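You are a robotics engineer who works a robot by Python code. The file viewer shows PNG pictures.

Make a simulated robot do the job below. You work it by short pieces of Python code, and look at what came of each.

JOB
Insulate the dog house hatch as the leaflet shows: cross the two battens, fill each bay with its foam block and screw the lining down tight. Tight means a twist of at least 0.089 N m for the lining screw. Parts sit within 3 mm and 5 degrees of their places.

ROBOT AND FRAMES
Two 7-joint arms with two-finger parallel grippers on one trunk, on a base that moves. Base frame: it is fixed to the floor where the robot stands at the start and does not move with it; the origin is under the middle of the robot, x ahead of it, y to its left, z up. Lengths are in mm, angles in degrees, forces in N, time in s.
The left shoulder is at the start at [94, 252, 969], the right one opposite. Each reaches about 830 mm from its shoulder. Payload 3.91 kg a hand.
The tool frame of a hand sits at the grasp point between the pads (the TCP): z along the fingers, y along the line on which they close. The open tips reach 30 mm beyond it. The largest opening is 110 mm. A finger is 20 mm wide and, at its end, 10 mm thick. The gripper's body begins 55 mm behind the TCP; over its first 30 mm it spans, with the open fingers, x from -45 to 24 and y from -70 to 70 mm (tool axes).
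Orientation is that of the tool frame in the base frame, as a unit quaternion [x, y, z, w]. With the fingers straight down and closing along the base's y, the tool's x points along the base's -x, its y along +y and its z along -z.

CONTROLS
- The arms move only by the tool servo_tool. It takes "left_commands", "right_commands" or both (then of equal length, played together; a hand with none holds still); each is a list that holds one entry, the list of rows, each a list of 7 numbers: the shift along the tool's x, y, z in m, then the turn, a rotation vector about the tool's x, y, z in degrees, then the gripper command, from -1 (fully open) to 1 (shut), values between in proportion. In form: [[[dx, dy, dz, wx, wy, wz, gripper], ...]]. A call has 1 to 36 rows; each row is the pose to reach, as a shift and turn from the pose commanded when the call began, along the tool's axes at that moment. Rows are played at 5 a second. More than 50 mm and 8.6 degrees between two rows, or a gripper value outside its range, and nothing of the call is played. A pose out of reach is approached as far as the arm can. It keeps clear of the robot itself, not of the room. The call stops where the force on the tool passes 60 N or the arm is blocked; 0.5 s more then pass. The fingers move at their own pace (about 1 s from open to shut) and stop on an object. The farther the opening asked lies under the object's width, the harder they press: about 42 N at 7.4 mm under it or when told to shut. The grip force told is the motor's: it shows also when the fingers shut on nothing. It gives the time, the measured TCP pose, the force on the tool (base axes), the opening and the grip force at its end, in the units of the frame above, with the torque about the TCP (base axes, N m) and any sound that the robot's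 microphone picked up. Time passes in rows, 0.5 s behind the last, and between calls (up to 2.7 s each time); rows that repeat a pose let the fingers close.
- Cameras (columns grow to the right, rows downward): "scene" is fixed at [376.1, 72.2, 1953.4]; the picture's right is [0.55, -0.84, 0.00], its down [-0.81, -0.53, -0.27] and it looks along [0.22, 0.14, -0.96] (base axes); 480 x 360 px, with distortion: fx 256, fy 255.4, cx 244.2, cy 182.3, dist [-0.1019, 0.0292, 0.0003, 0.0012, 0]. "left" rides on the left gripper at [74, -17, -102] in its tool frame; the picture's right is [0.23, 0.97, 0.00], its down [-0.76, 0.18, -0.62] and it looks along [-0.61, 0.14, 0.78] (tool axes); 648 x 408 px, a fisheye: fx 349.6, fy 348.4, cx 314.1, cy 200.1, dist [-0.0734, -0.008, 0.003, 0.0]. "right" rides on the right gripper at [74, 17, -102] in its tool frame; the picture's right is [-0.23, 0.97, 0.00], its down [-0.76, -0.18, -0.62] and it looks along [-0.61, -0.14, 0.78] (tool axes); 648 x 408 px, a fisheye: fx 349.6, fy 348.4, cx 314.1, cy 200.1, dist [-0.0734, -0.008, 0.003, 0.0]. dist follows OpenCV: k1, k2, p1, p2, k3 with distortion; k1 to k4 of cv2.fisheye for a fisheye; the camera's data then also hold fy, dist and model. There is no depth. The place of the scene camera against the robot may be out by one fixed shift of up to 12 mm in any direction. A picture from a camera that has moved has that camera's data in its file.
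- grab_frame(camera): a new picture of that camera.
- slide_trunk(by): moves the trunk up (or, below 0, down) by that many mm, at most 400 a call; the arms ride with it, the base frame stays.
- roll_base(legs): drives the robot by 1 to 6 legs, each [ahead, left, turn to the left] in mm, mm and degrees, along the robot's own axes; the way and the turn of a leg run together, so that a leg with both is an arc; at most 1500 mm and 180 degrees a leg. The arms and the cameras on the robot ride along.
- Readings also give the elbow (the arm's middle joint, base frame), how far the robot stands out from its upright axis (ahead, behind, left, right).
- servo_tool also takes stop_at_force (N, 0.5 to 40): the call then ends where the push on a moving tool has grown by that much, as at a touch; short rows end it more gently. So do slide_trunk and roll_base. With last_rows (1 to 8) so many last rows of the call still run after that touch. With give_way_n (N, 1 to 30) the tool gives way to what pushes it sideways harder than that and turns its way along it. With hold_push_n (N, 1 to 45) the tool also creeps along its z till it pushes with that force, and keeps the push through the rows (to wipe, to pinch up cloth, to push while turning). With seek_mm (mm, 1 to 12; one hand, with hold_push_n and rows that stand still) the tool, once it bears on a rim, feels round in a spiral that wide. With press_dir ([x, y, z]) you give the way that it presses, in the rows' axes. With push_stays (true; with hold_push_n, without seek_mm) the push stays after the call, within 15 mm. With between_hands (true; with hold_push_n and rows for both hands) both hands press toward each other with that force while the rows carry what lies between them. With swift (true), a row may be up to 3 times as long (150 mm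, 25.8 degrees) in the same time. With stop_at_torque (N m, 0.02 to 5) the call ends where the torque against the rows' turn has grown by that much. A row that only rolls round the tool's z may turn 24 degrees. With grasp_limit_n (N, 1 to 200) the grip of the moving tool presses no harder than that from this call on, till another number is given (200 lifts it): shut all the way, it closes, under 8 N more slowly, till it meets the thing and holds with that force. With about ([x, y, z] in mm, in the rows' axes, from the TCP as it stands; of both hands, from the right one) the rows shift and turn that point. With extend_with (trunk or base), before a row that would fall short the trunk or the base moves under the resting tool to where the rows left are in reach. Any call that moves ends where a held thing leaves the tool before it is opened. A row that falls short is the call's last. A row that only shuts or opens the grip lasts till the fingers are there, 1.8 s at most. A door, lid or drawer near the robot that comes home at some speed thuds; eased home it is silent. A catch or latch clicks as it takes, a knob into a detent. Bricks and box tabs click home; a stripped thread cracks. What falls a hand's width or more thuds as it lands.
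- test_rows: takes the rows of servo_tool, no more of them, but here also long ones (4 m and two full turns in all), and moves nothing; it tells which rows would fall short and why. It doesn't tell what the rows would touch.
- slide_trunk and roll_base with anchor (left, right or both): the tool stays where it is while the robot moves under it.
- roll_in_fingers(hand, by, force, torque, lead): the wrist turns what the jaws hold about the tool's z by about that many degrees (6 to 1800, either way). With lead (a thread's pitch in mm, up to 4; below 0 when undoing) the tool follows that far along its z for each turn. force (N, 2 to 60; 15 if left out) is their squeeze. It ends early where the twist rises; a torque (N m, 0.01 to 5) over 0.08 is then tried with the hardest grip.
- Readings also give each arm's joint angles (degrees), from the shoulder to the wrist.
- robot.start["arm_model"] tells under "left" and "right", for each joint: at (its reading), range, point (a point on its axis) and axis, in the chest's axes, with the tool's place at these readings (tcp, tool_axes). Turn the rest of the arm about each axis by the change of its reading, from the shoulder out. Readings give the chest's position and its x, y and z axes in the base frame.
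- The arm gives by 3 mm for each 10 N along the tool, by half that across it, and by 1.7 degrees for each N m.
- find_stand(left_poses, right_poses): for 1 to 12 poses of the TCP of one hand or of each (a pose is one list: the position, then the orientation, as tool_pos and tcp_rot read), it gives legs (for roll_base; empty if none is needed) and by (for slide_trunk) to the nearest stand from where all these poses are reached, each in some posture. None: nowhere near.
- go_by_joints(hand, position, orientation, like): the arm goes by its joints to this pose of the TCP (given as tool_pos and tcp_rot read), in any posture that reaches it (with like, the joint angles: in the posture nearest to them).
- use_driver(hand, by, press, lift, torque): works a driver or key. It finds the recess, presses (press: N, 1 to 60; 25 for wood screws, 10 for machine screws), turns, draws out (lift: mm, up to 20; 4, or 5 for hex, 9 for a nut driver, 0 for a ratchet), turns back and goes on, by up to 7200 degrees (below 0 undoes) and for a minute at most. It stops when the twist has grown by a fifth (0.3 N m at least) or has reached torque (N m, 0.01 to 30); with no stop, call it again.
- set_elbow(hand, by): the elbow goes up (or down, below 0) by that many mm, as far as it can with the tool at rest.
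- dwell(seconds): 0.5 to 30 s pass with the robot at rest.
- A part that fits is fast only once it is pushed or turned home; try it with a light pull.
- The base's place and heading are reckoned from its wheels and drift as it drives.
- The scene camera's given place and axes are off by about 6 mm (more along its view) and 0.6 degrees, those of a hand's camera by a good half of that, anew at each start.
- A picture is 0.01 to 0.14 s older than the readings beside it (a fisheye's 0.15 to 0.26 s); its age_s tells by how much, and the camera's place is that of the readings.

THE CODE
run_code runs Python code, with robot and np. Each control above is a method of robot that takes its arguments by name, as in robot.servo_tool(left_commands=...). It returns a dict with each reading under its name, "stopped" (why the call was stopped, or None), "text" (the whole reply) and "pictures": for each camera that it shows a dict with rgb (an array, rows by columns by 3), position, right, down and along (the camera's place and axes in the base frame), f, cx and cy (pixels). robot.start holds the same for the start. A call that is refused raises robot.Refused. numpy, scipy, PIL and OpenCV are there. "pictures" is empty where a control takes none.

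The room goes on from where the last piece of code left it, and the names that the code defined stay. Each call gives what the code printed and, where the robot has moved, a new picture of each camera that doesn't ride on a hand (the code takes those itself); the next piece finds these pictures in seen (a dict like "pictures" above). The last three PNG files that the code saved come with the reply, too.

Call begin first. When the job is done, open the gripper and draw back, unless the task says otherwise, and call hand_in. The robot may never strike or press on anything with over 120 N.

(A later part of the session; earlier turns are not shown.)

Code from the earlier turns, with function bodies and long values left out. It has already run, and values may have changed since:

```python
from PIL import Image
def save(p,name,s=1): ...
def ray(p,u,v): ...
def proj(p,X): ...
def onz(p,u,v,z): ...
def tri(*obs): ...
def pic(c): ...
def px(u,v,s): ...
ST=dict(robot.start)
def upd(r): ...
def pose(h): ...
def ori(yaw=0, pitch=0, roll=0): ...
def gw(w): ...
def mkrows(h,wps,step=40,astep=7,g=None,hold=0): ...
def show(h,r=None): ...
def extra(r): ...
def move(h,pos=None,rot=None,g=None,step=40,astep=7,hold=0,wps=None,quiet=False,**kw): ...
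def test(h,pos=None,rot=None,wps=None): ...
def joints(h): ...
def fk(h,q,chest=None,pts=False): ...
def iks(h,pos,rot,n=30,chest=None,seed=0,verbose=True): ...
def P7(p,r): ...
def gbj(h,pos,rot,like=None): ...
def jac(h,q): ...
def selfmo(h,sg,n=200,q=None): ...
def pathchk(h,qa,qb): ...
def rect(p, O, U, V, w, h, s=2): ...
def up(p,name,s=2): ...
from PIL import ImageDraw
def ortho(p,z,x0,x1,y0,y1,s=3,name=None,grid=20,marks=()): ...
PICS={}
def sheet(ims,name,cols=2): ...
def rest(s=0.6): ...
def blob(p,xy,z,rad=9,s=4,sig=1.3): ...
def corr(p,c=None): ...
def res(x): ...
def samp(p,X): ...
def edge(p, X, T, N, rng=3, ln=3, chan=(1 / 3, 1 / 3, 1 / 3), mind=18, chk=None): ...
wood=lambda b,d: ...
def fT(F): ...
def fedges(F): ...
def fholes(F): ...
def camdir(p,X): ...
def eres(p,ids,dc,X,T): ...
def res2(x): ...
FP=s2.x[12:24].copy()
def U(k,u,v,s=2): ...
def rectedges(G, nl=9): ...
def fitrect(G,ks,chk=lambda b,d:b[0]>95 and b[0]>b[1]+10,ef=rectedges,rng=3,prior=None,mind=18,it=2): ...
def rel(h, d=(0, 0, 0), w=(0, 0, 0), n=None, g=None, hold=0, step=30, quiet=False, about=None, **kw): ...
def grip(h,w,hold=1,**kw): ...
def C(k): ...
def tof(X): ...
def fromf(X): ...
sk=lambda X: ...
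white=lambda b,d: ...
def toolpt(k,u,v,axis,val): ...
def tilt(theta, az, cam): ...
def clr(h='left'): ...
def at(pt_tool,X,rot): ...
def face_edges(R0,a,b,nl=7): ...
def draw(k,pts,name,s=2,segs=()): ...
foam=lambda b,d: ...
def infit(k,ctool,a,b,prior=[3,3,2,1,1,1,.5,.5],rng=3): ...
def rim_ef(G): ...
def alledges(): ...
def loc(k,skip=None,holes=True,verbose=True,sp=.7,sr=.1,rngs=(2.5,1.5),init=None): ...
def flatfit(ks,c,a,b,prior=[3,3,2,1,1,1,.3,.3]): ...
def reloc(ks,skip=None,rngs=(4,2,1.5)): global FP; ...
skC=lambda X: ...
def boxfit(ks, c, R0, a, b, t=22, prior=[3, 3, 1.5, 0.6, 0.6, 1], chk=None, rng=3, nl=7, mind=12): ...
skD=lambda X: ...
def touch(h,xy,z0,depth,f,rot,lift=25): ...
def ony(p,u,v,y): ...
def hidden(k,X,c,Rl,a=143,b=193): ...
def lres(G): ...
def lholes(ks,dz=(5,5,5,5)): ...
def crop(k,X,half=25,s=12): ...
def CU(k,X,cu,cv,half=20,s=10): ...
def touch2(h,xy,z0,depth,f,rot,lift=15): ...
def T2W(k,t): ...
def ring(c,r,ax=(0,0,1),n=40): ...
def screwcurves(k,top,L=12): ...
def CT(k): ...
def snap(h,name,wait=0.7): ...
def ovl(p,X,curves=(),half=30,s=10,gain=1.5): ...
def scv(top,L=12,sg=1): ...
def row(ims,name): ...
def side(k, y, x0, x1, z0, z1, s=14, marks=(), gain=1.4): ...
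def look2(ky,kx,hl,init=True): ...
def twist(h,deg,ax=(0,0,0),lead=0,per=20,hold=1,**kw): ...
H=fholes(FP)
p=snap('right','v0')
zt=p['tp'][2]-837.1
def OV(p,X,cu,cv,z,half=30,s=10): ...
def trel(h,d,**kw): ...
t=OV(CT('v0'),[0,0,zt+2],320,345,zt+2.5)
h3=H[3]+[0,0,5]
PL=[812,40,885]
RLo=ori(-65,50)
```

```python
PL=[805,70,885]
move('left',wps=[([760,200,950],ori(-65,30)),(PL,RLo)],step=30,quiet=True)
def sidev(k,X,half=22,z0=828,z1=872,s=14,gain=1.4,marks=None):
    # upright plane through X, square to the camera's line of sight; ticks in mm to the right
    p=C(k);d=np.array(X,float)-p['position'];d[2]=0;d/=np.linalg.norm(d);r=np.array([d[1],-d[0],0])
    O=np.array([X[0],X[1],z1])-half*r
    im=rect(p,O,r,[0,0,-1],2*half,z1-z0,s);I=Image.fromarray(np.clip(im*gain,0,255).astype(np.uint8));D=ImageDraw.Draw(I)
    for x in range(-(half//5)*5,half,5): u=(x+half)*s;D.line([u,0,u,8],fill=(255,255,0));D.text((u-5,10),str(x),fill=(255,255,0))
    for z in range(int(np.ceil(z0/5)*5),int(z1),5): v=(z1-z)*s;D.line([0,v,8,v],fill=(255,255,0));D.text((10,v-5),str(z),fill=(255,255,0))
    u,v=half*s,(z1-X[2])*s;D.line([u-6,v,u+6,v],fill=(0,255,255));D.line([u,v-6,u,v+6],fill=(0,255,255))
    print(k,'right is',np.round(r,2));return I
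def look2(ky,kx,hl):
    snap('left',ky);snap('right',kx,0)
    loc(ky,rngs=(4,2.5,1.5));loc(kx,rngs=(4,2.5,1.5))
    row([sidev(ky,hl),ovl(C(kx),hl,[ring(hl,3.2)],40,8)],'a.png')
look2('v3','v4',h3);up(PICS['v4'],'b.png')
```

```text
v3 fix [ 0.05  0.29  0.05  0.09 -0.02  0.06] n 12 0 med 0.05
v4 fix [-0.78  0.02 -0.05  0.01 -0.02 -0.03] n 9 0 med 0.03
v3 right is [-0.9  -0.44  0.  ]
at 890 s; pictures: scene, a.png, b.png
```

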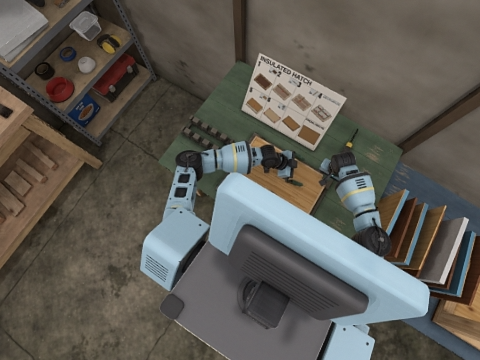

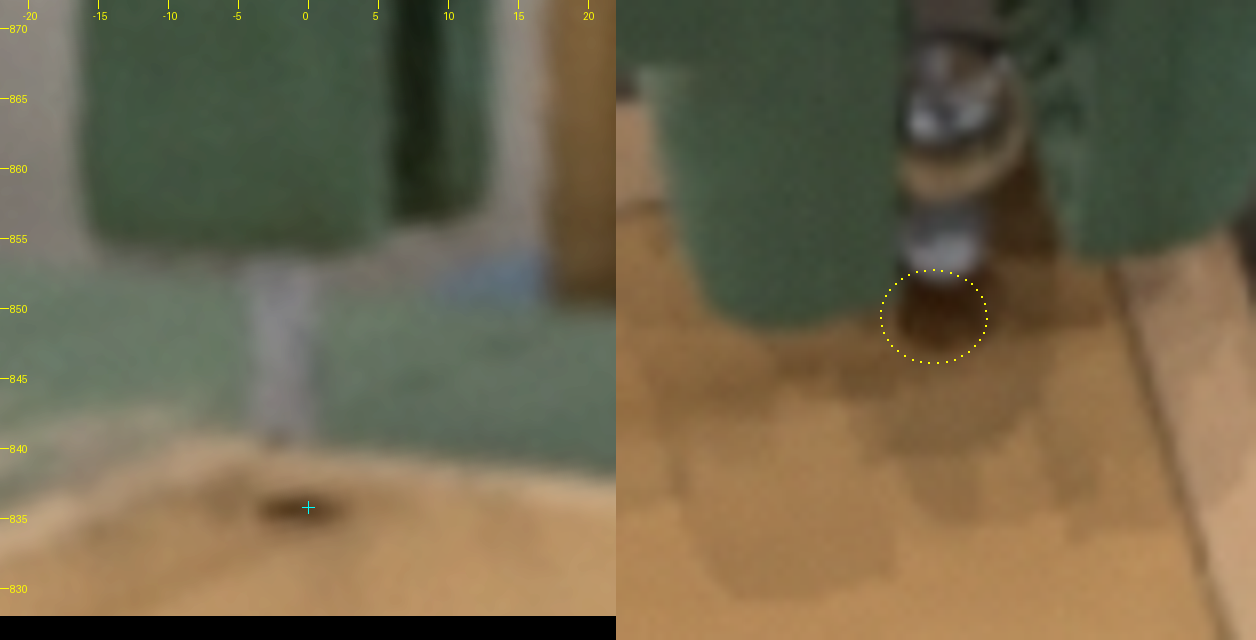

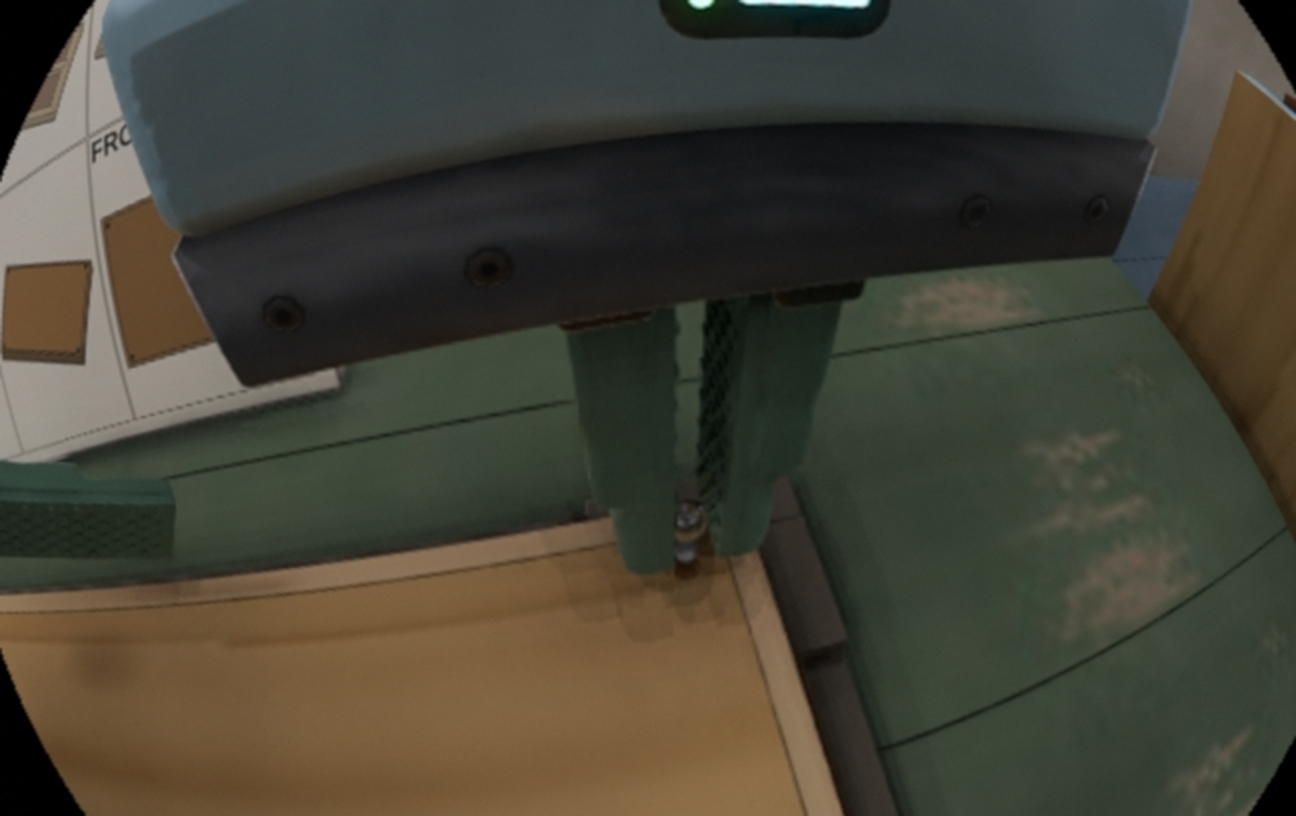

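```python
rel('right',(-1.6,0,-3.2),n=3,hold=1,quiet=True)
look2('v3','v4',h3);Image.open('a.png').save('b.png')
rel('right',(0,0,-12),n=18,stop_at_force=2.5);rest(.5);print(ST['right_mean force'])
look2('v5','v6',h3)
```

```text
v3 fix [ 0.14  0.24  0.05  0.08 -0.01  0.06] n 11 0 med 0.06
v4 fix [-1.34 -0.23 -0.08  0.02 -0.02 -0.05] n 8 0 med 0.07
v3 right is [-0.9  -0.44  0.  ]
right t 895.3 pos [851.3 -54.6 871.4] ypr [-0.3 -0.   0.1] F [-0.4, 0.0, 0.1] M [-0.02, 0.03, 0.05] w 7.8 gf 30.4 stop stopped in row 15 (right hand): the force on the tool changed by as much as was asked; the commanded pose now lies on the row's line, as far along as the tool got
   > stopped in row 15 (right hand): the force on the tool changed by as much as was asked; the commanded pose now lies on the row's line, as far along as the tool got
[0.15, -0.26, -0.15]
v5 fix [ 0.19  0.24  0.05  0.07 -0.    0.05] n 11 0 med 0.07
v6 fix [-0.42 -0.59 -0.06  0.03 -0.02 -0.02] n 7 0 med 0.05
v5 right is [-0.9  -0.44  0.  ]
at 897 s; pictures: scene, b.png, a.png
```

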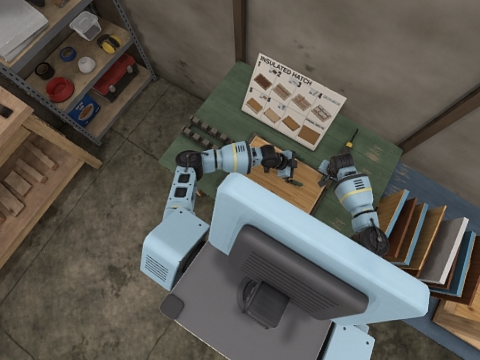

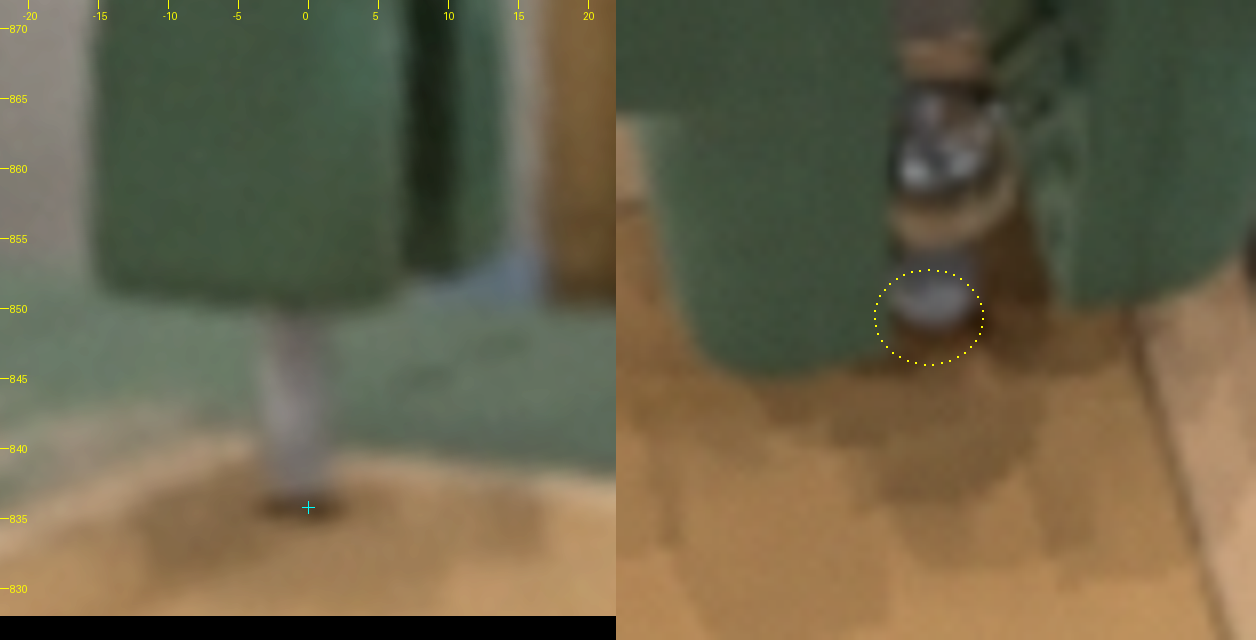

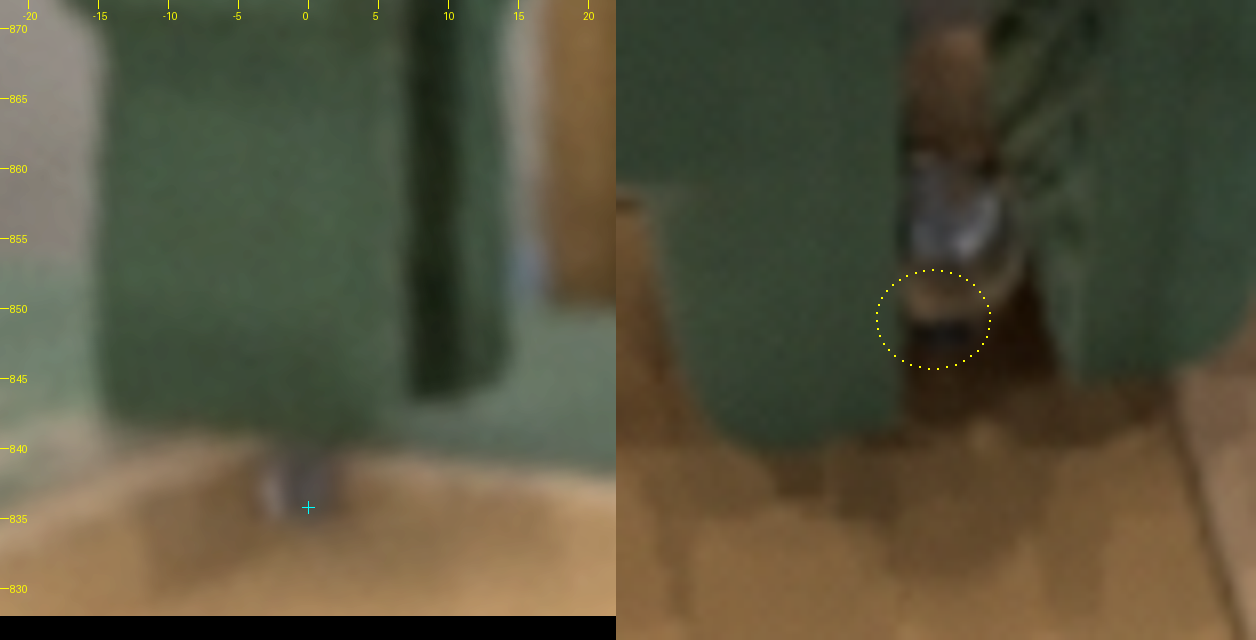

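```python
def startscrew(back=-180,fwd=290):
    twist('right',back,hold_push_n=2,hold=1)
    twist('right',fwd,hold_push_n=2.5,hold=2,per=15,stop_at_torque=.12)
    for i in range(5):
        rel('right',(0,0,.7),n=1,hold=3,quiet=True);F=ST['right_mean force'];print(pose('right')[0],F,ST['right_moment'])
        if F[2]<-2: print('caught');rel('right',(0,0,-.8),n=1,quiet=True);return True
    return False
startscrew()
look2('v5','v6',h3)
```

```text
right t 899.1 pos [850.  -54.  870.4] ypr [-180.    -0.     0.2] F [0.0, 0.1, -0.2] M [-0.04, -0.01, -0.02] w 7.9 gf 30.3 stop None
   > right joints allow a turn about the tool's z of: [310.0, -30.0]
right t 903.7 pos [850.4 -56.3 869.5] ypr [-110.2    0.1   -0.1] F [-1.4, -2.0, 0.5] M [-0.08, -0.03, -0.02] w 7.8 gf 29.9 stop None
   > right_mean force: [-0.93, -2.25, 1.99]
   > right joints allow a turn about the tool's z of: [30.0, -320.0]
[850.5 -56.3 869.5] [-1.07, -2.49, 1.0] [-0.06, 0.0, 0.0]
[850.5 -56.3 869.5] [-0.68, -2.41, -1.62] [-0.04, 0.01, -0.03]
[850.8 -56.  869.5] [-0.4, -2.64, -3.96] [-0.09, -0.02, 0.01]
caught
v5 fix [ 0.16  0.35  0.06  0.07 -0.01  0.06] n 11 0 med 0.05
v6 fix [-0.77 -0.58  0.03  0.05 -0.06  0.02] n 9 0 med 0.1
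v5 right is [-0.9  -0.44  0.  ]
at 907 s; pictures: scene, a.png
```

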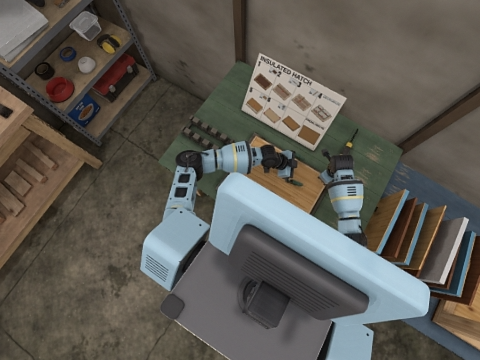

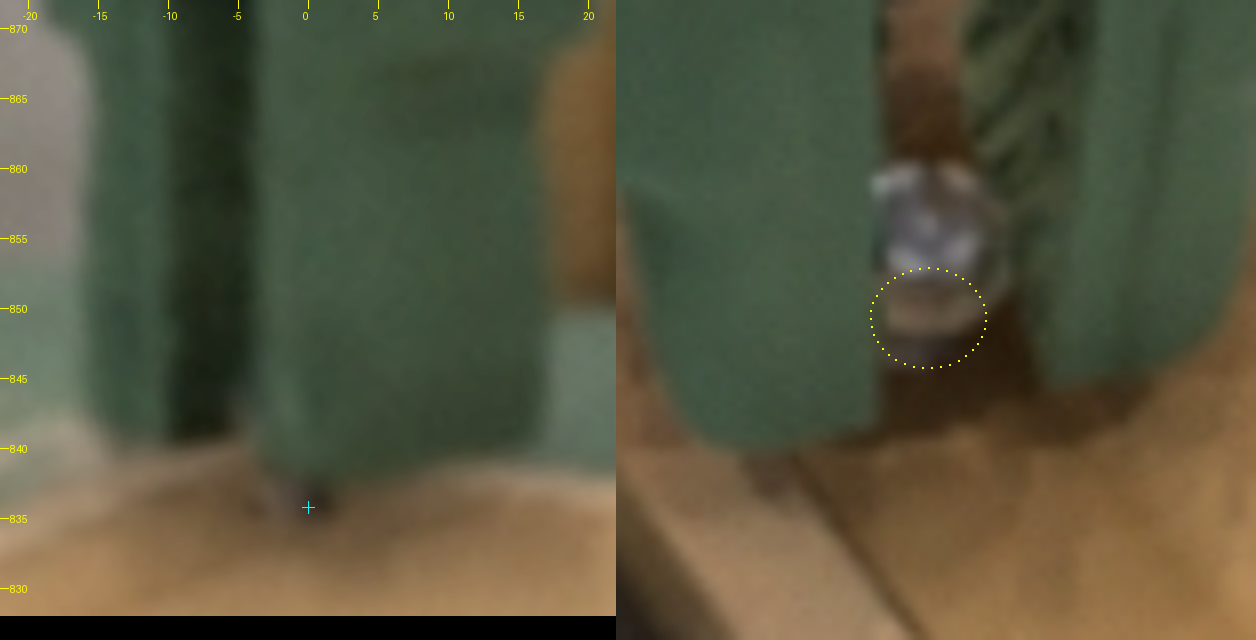

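```python
grip('right',24,quiet=True,grasp_limit_n=200)
rel('right',(0,0,40),n=3,quiet=True)
move('left',wps=[([760,200,960],ori(-65,30)),([680,280,1000],ori(0,0))],quiet=True)
move('right',[760,-150,1000],ori(-20,0),quiet=True)
move('right',[680,-250,1000],ori(0,0),quiet=True);joints('right')
r=upd(robot.roll_base(legs=[[0,265,0]]));print(r['stopped'],ST['robot x, y, heading']);joints('left');joints('right')
move('right',[660,0,960],ori(0,0),g=-1,quiet=True)
move('left',[790,350,960],ori(-40,0),quiet=True)
snap('left','w0');snap('right','w1',0)
move('left',[640,350,960],ori(-70,0),quiet=True);move('right',[620,-60,950],ori(0,0),quiet=True)
snap('left','w2');snap('right','w3',0)
up(PICS['w0'],'a.png');up(PICS['w3'],'b.png')
row([ortho(C('w0'),835.6,820,900,280,360,6,'c.png',grid=10,marks=[fromf([150,200,5]),H[2]]),ortho(C('w3'),835.6,550,630,-100,-20,6,'c.png',grid=10,marks=[fromf([-150,-200,5]),H[1]])],'c.png')
```

```text
right [76.5, 52.4, -63.7, 117.7, 77.1, -100.8, 60.2] elbow [505.6, -497.9, 1139.8] chest [280.5, 1.0, 1237.0] trunk [-485.0, 29.0] base [271.7, -4.2, -0.3]
None [276.0, 264.8, -0.2]
left [84.3, 58.8, -73.6, 117.8, 80.7, -94.3, 57.3] elbow [492.9, 783.4, 1176.0] chest [281.7, 263.8, 1236.2] trunk [-485.0, 29.0] base [276.0, 264.8, -0.2]
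right [76.5, 52.2, -63.8, 117.6, 77.1, -100.9, 60.3] elbow [505.8, -237.0, 1140.4] chest [281.7, 263.8, 1236.2] trunk [-485.0, 29.0] base [276.0, 264.8, -0.2]
at 927 s; pictures: scene, a.png, b.png, c.png
```

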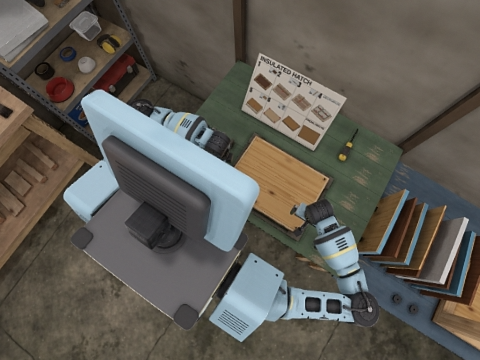

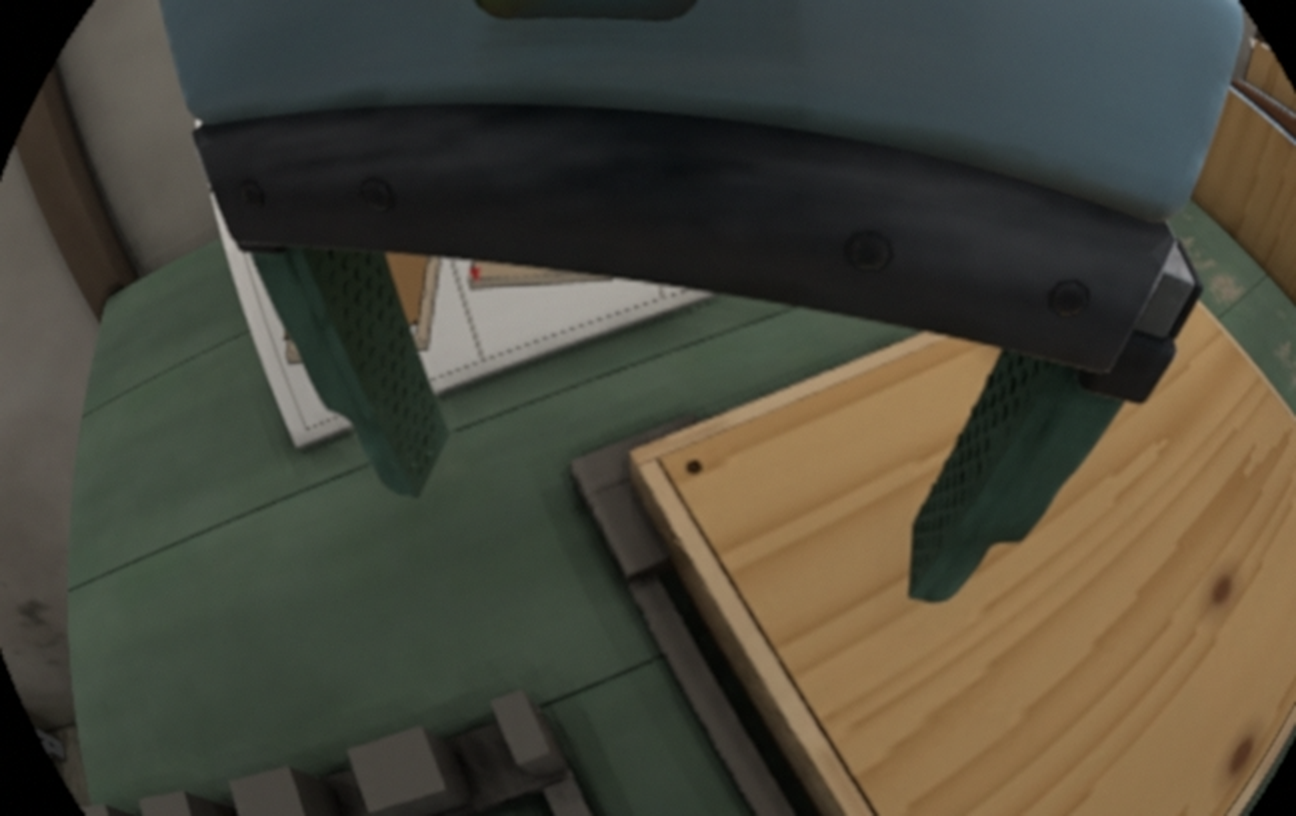

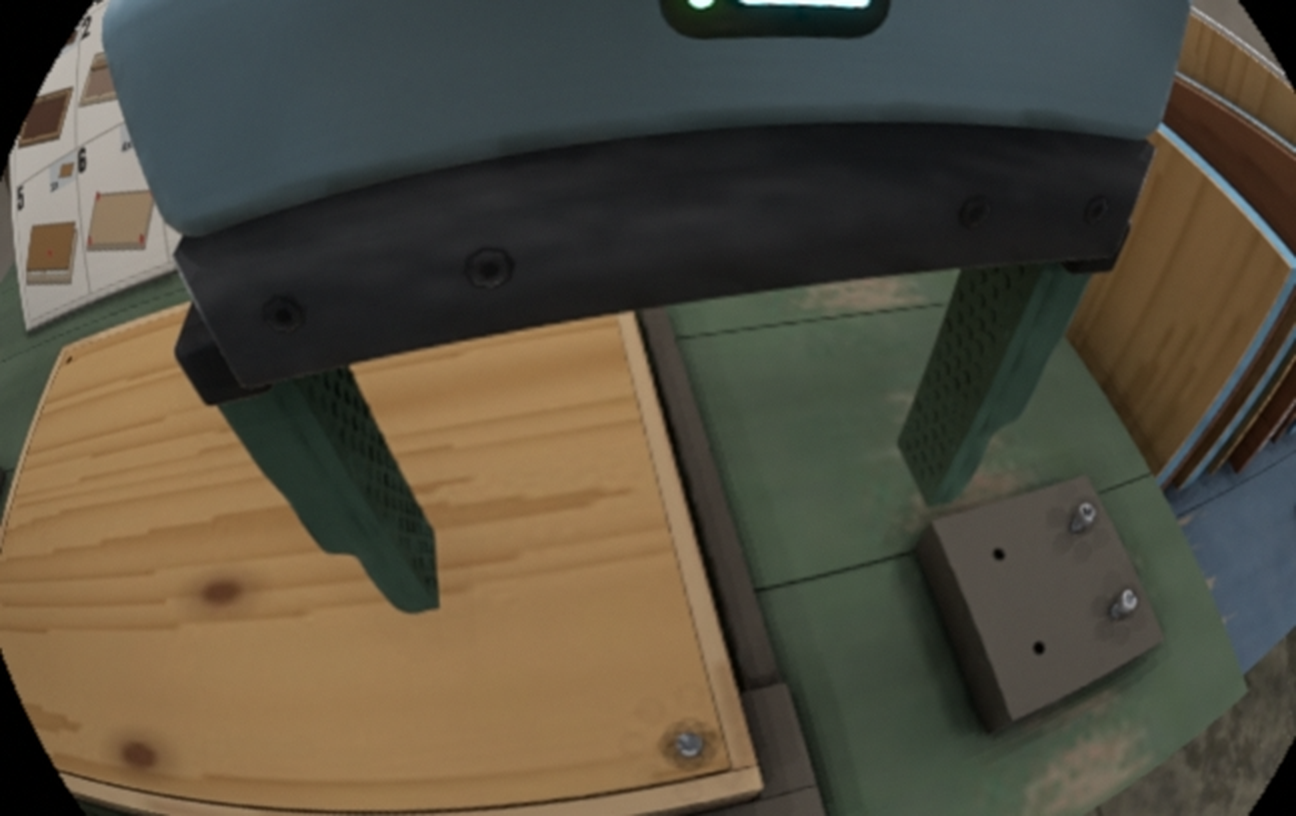

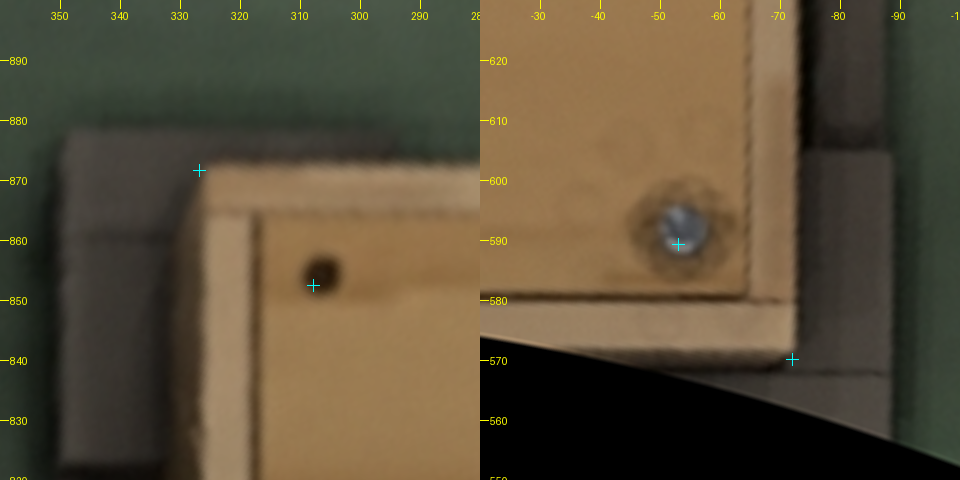

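```python
reloc(['w0','w1','w2','w3'],rngs=(5,3,2,1.5));H=fholes(FP);print(H);lholes(['w0','w2'],[5]*4)
Sa=onz(*U('w3',1086,514),835);Sb=onz(*U('w3',1127,601),835);print(Sa,Sb)
move('left',[720,480,960],ori(-65,20),quiet=True)
move('right',[Sa[0],Sa[1],930],ori(0,0),g=gw(24),quiet=True);joints('right')
move('right',[Sa[0],Sa[1],876],ori(0,0),step=20,hold=1);joints('right')
p=snap('right','v0')
zt=p['tp'][2]-837.1
row([ovl(CT('v0'),[0,0,zt+2],scv([0,0,zt],8.7))],'b.png');print(zt)
```

```text
frame [721.71 126.13 830.54  -0.31] shift [ 0.87 -1.21 -0.17 -0.11] n [13, 17, 7, 16] med 0.07
[[-0.12  0.22 -0.47 -0.   -0.06  0.02]
 [ 0.11  0.04  0.5  -0.01  0.   -0.01]
 [ 0.68 -0.14  0.07  0.01  0.05  0.01]
 [-0.47 -0.23 -0.65 -0.    0.02 -0.08]]
[[591.79 307.73 830.54]
 [589.83 -54.05 830.54]
 [853.59 306.31 830.54]
 [851.63 -55.46 830.54]]
0 w2 [-130.15  180.48    5.  ] 25.5 dist 249
2 w0 [131.21 179.98   5.  ] 19.9 dist 274
[ 630.9  -236.22  835.  ] [ 586.97 -235.68  835.  ]
right [58.8, 85.4, -62.0, 107.4, 81.8, -74.8, 22.0] elbow [348.7, -320.7, 1205.0] chest [281.8, 261.2, 1237.6] trunk [-485.0, 29.0] base [276.0, 264.4, -0.2]
right t 930.4 pos [ 630.9 -236.4  875.5] ypr [-0.1 -0.2  0.1] F [0.4, -0.2, 0.4] M [0.02, 0.01, 0.0] w 24.0 gf 0.0 stop None
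   > right joints allow a turn about the tool's z of: [150.0, -190.0]
right [54.4, 81.5, -64.6, 103.0, 77.8, -68.7, 22.1] elbow [358.4, -314.1, 1184.0] chest [281.8, 261.0, 1237.7] trunk [-485.0, 29.0] base [276.0, 264.4, -0.2]
38.31219688010606
at 931 s; pictures: scene, b.png
```

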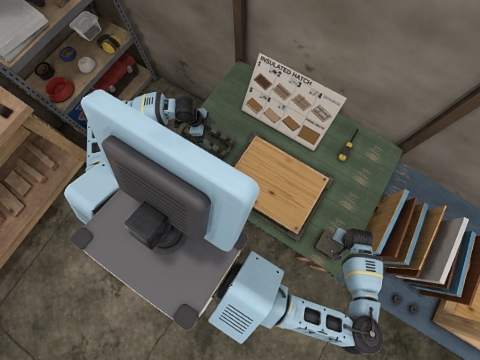

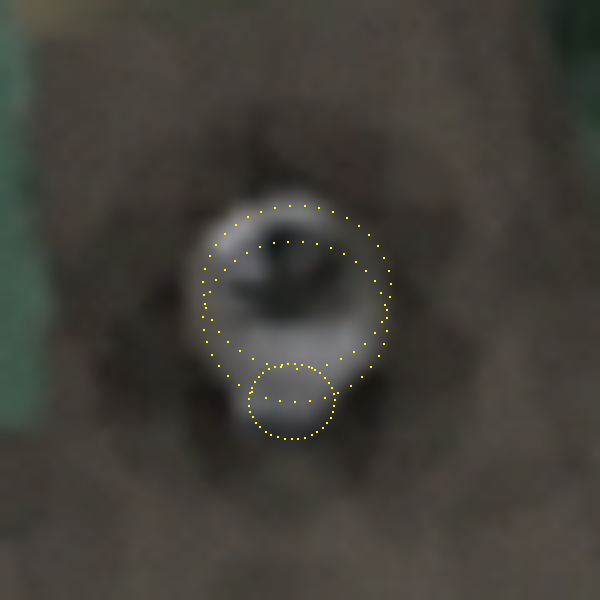

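```python
t=OV(CT('v0'),[0,0,zt+2],286,296,zt+2.5);print(t)
trel('right',[t[0]+.8,t[1],zt-25.4],n=4,hold=1)
snap('right','v1');row([ovl(CT('v1'),[0,0,28],scv([0,0,25.4],8.7))],'b.png')
rel('right',g=1,hold=3,grasp_limit_n=25)
rel('right',(0,0,8),n=4,quiet=True); rel('right',(0,0,40),n=3)
h2=H[2]+[0,0,5]
test('right',wps=[([h2[0],h2[1],905],ori(0,0)),([h2[0],h2[1],868],ori(0,0))])
test('left',[808,432,900],RLo)
```

```text
[-0.48  0.37 40.81]
right t 932.3 pos [ 629.9 -234.7  863.3] ypr [-0.1 -0.2  0.1] F [-0.5, 1.1, 0.1] M [0.04, -0.02, 0.02] w 24.0 gf 0.0 stop None
right t 934.6 pos [ 629.9 -234.7  863.2] ypr [-0.1 -0.2  0.1] F [-0.6, 0.0, 0.9] M [-0.02, -0.02, 0.01] w 8.2 gf 30.3 stop None
   > left_mean force: [0.34, 0.15, 0.14]
   > right_mean force: [0.08, -0.01, 0.14]
right t 936.7 pos [ 629.5 -235.6  910.3] ypr [-0.1 -0.2  0.1] F [-1.0, 0.0, -0.4] M [-0.05, -0.01, -0.03] w 8.2 gf 30.8 stop None
right hand would fall short: row 11 (row 11: the arm would meet the robot's body; short by 36.0 mm and 0.0 degrees; the last pose is in reach with the trunk moved by -100.0 mm; with extend_with the robot looks for a place from which the rows are in reach)
every row is in reach
at 937 s; pictures: scene, b.png
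```

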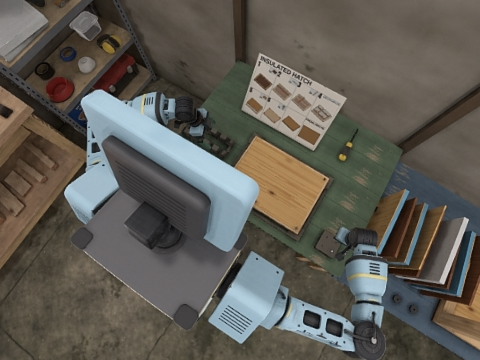

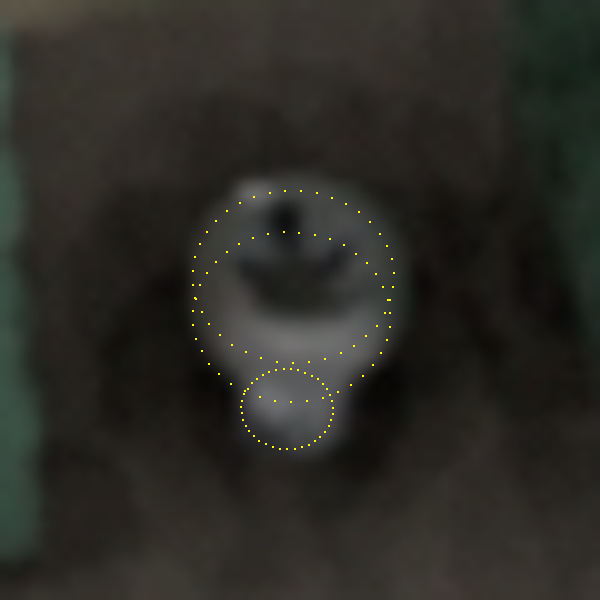

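```python
rel('right',(0,0,30),n=2,quiet=True)
r=upd(robot.roll_base(legs=[[0,120,0]]));print(r['stopped'],ST['robot x, y, heading'])
move('right',[660,-30,940],ori(20,0),quiet=True);snap('right','w1')
move('left',[790,400,960],ori(-60,10),quiet=True);snap('left','w0')
move('left',[640,380,960],ori(-70,0),quiet=True);snap('left','w2')
move('left',[750,500,960],ori(-65,20),quiet=True)
move('right',[800,230,940],ori(30,0),quiet=True);snap('right','w3');joints('right')
reloc(['w0','w1','w2','w3'],rngs=(5,3,2,1.5));H=fholes(FP);print(H);lholes(['w0','w2','w3'],[5]*4)
h2=H[2]+[0,0,5]
test('right',wps=[([h2[0],h2[1],905],ori(30,0)),([h2[0],h2[1],866],ori(30,0))])
test('left',[808,432,900],RLo)
up(PICS['w3'],'a.png')
```

```text
None [276.7, 381.2, -0.2]
right [77.8, 25.5, -67.2, 82.7, 65.0, -96.8, 20.8] elbow [586.1, 9.5, 1108.1] chest [282.7, 381.0, 1237.6] trunk [-486.0, 29.0] base [276.7, 381.7, -0.2]
frame [722.54 126.4  830.34  -0.3 ] shift [ 0.83  0.27 -0.2   0.01] n [26, 17, 7, 14] med 0.05
[[-0.1   0.75 -0.61  0.03  0.02  0.04]
 [ 0.28  0.1   0.22  0.    0.04 -0.02]
 [ 0.04 -0.07 -0.01  0.01  0.   -0.  ]
 [-0.28 -0.37  0.07  0.02 -0.03  0.03]]
[[592.59 307.98 830.34]
 [590.69 -53.8  830.34]
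 [854.39 306.6  830.34]
 [852.49 -55.17 830.34]]
0 w0 [-130.42  180.7     5.  ] 27.8 dist 300
0 w2 [-130.63  180.66    5.  ] 26.0 dist 264
2 w0 [131.55 180.39   5.  ] 25.9 dist 297
2 w3 [131.28 180.67   5.  ] 19.9 dist 260
every row is in reach
every row is in reach
at 951 s; pictures: scene, a.png
```

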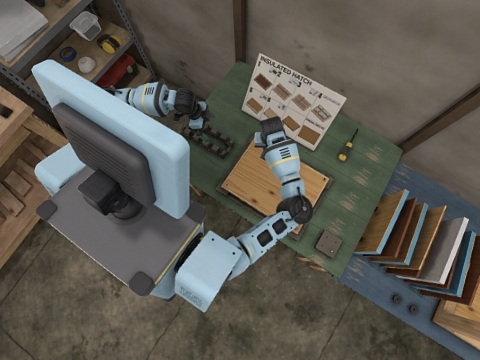

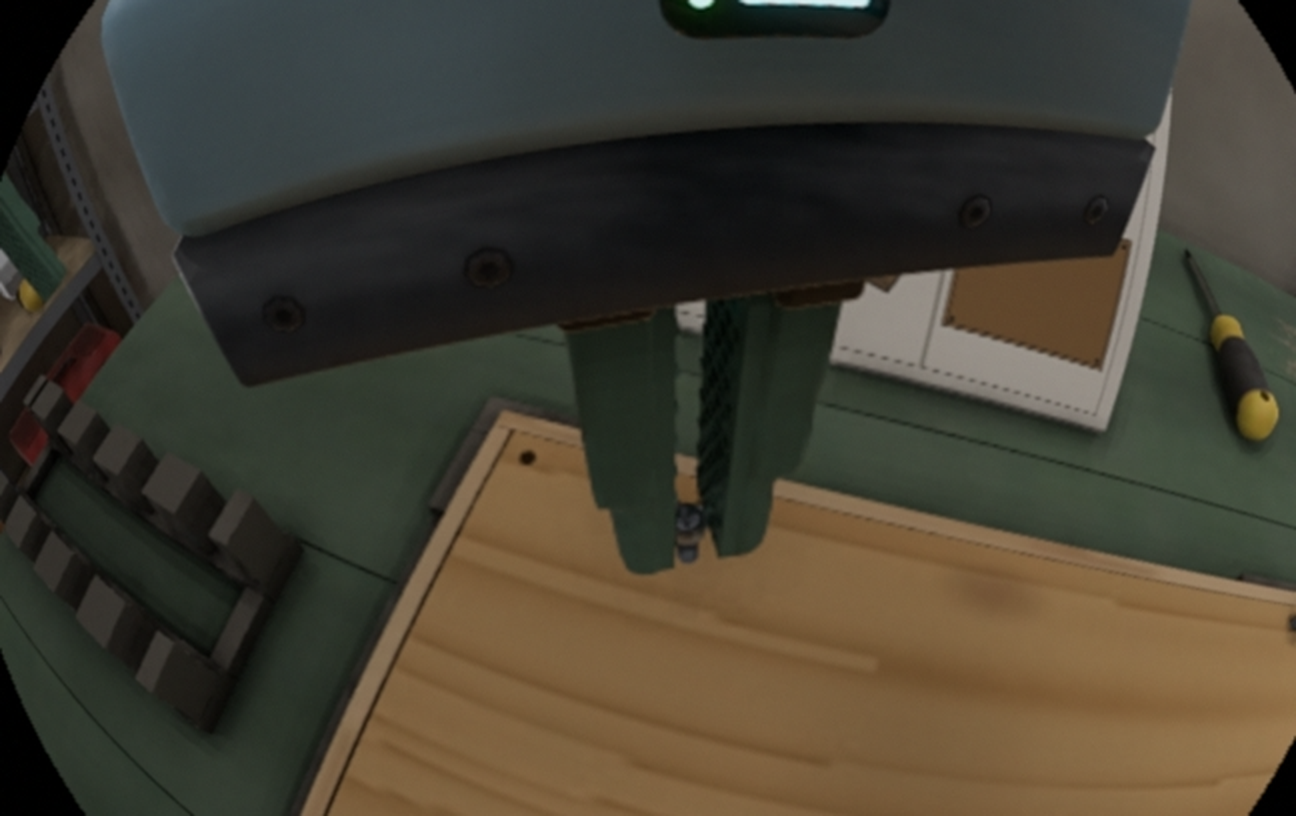

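```python
move('right',[h2[0],h2[1],905],ori(25,0),step=30,quiet=True)
move('right',[h2[0]-.7,h2[1],883],ori(25,0),step=10,hold=1);joints('right')
move('left',[808,432,898],RLo,step=25,quiet=True)
look2('v3','v4',h2);up(PICS['v3'],'b.png')
```

```text
right t 953.7 pos [852.1 308.8 883.5] ypr [25.3  0.4  0. ] F [0.7, 0.4, -0.5] M [0.01, -0.01, 0.02] w 8.2 gf 30.5 stop None
   > right joints allow a turn about the tool's z of: [180.0, -190.0]
right [78.7, 6.2, -69.3, 53.0, 59.4, -87.7, 17.1] elbow [606.9, 119.4, 1097.7] chest [282.6, 380.9, 1237.6] trunk [-486.0, 29.0] base [276.7, 381.7, -0.2]
v3 fix [-0.47  0.37  0.84 -0.01  0.07  0.01] n 23 0 med 0.07
v4 fix [-0.75  0.24  0.05 -0.01 -0.04 -0.01] n 7 0 med 0.03
v3 right is [-0.9  -0.44  0.  ]
at 956 s; pictures: scene, a.png, b.png
```

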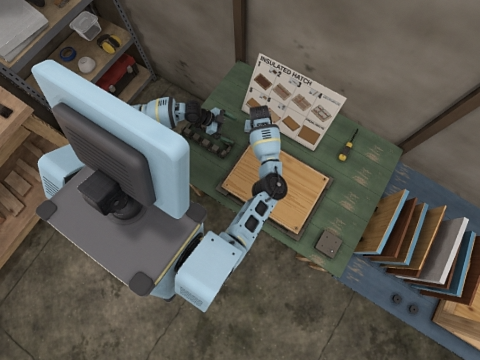

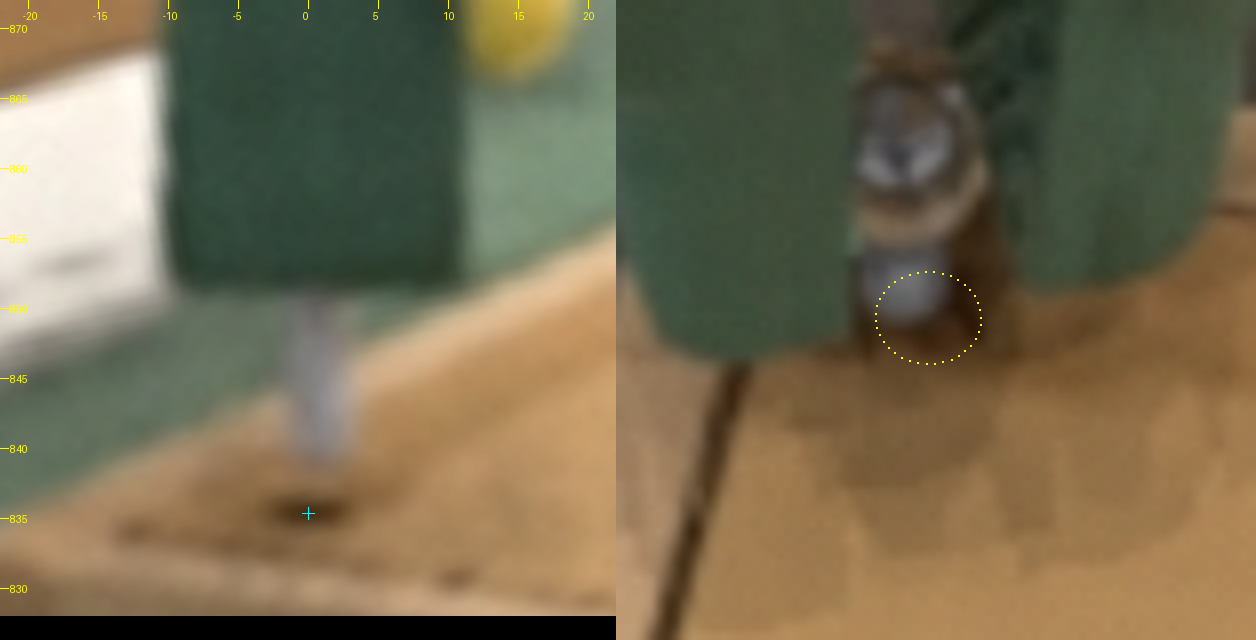

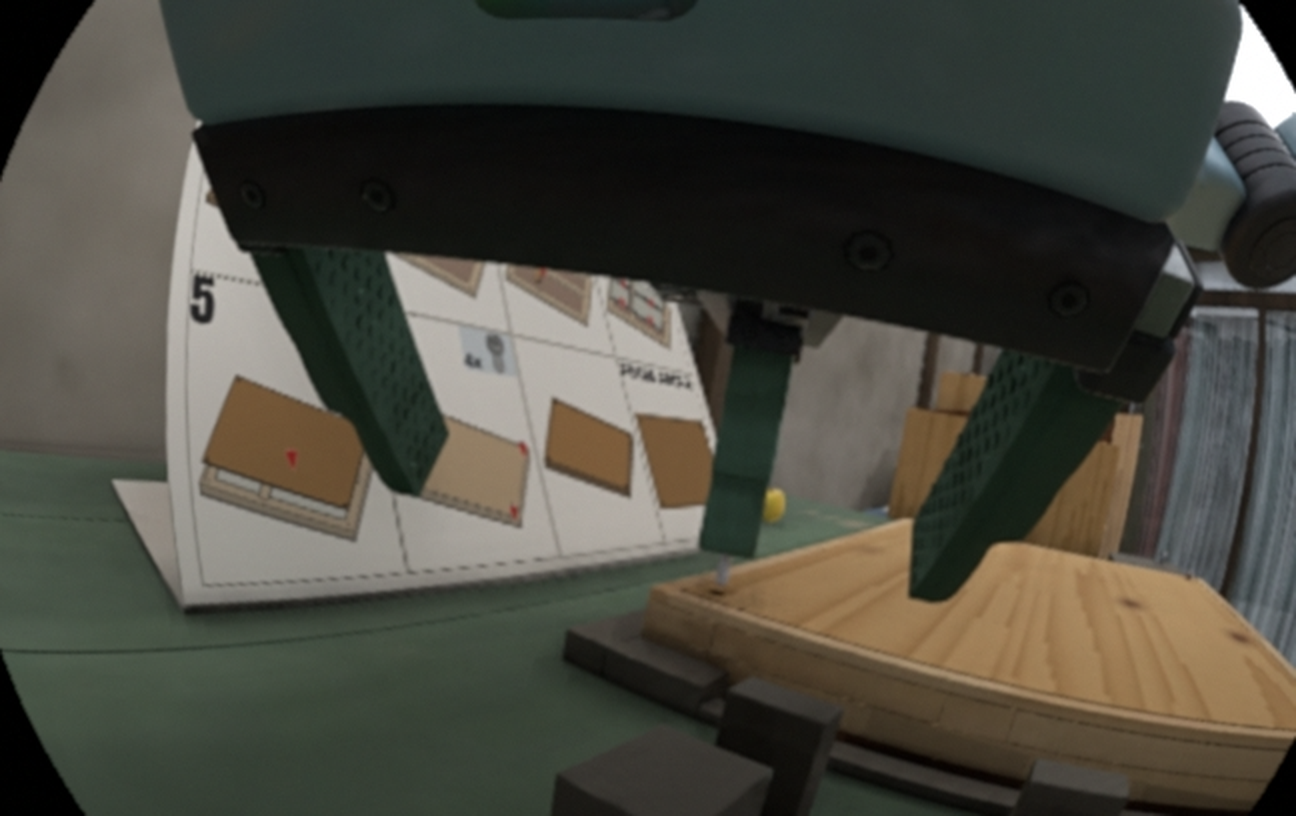

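```python
trel('right',(-.9,-1.8,1.5),n=3,hold=1,quiet=True)
look2('v3','v4',h2);Image.open('a.png').save('b.png')
rel('right',(0,0,-12),n=18,stop_at_force=2.5);rest(.5);print(ST['right_mean force'])
look2('v5','v6',h2)
```

```text
v3 fix [-0.37  0.31  0.6  -0.02  0.1  -0.01] n 22 0 med 0.07
v4 fix [ 0.02  0.48  0.04 -0.03  0.    0.  ] n 7 0 med 0.01
v3 right is [-0.9  -0.44  0.  ]
right t 961.1 pos [855.2 305.2 872.8] ypr [25.3  0.4 -0.1] F [-0.8, -0.8, -0.1] M [-0.02, 0.01, -0.01] w 8.2 gf 30.7 stop stopped in row 17 (right hand): the force on the tool changed by as much as was asked; the commanded pose now lies on the row's line, as far along as the tool got
   > stopped in row 17 (right hand): the force on the tool changed by as much as was asked; the commanded pose now lies on the row's line, as far along as the tool got
[0.54, -0.22, 0.01]
v5 fix [-0.48  0.31  0.65 -0.03  0.11 -0.01] n 21 0 med 0.11
v6 fix [-0.03 -0.37 -0.02  0.03 -0.01 -0.01] n 7 0 med 0.02
v5 right is [-0.9  -0.44  0.  ]
at 962 s; pictures: scene, b.png, a.png
```

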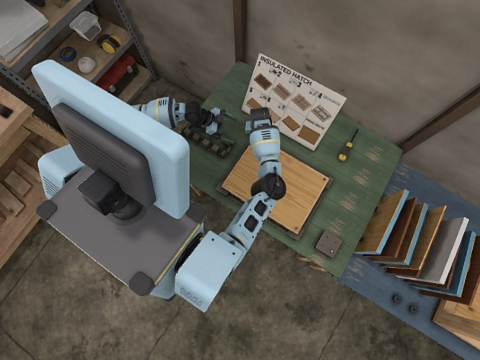

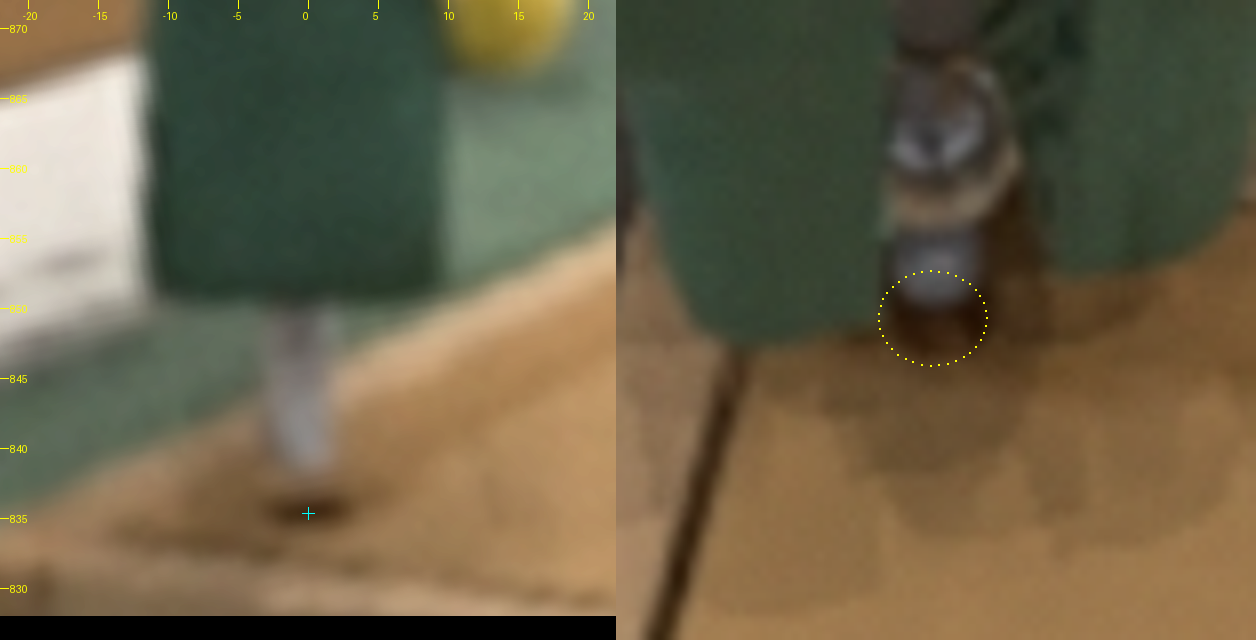

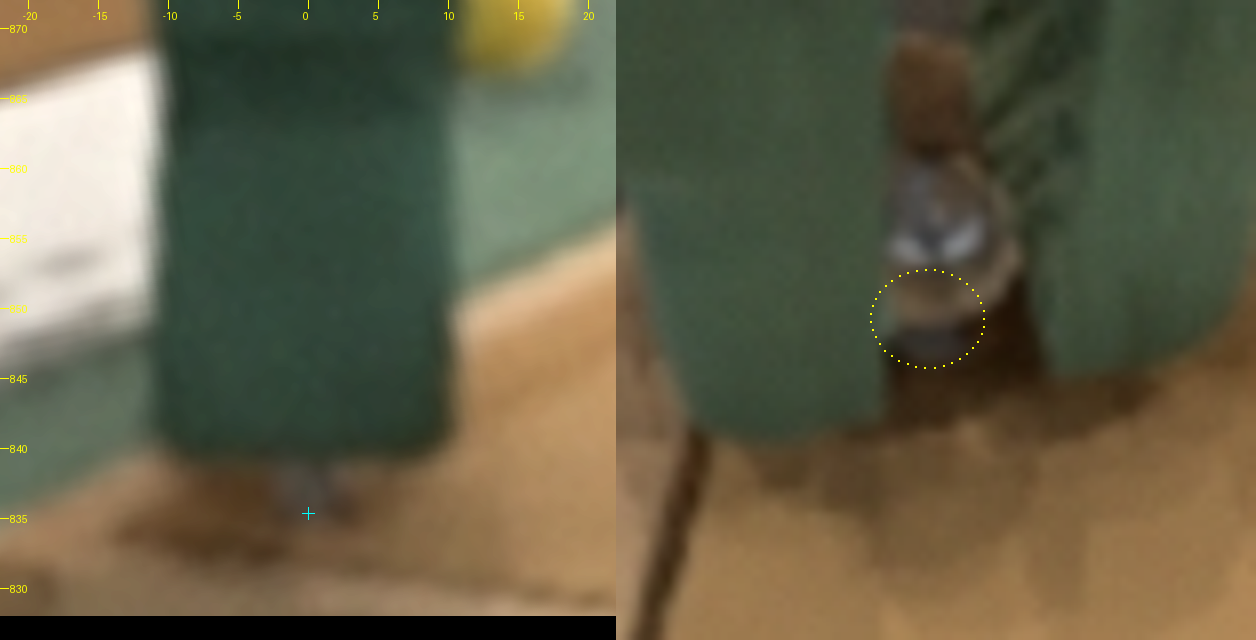

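```python
rel('left',(-10,20,5),quiet=True)
ok=startscrew(-125,290)
look2('v5','v6',h2)
```

```text
right t 964.9 pos [854.9 304.8 870.8] ypr [150.1   0.2   0.1] F [-1.4, -1.7, 2.6] M [-0.09, 0.08, -0.01] w 8.1 gf 30.8 stop None
   > right joints allow a turn about the tool's z of: [290.0, -60.0]
right t 969.4 pos [855.8 305.4 868.2] ypr [-140.1   -0.1   -0.1] F [0.4, 0.7, 2.8] M [0.08, 0.02, -0.02] w 7.7 gf 31.2 stop None
   > right_mean force: [-0.42, 2.36, 2.51]
   > right joints allow a turn about the tool's z of: [10.0, -350.0]
[855.8 305.4 868.2] [0.85, 2.9, -0.19] [0.11, -0.05, 0.01]
[855.8 305.4 868.2] [1.3, 3.67, -0.11] [0.08, 0.0, -0.02]
[855.7 305.4 868.3] [2.91, 2.81, -2.27] [0.1, -0.06, -0.02]
caught
v5 fix [-0.81  0.79  0.52  0.07  0.01  0.01] n 23 0 med 0.05
v6 fix [ 0.07  0.2   0.38  0.02  0.   -0.1 ] n 12 0 med 0.04
v5 right is [-0.9  -0.44  0.  ]
at 973 s; pictures: scene, a.png
```

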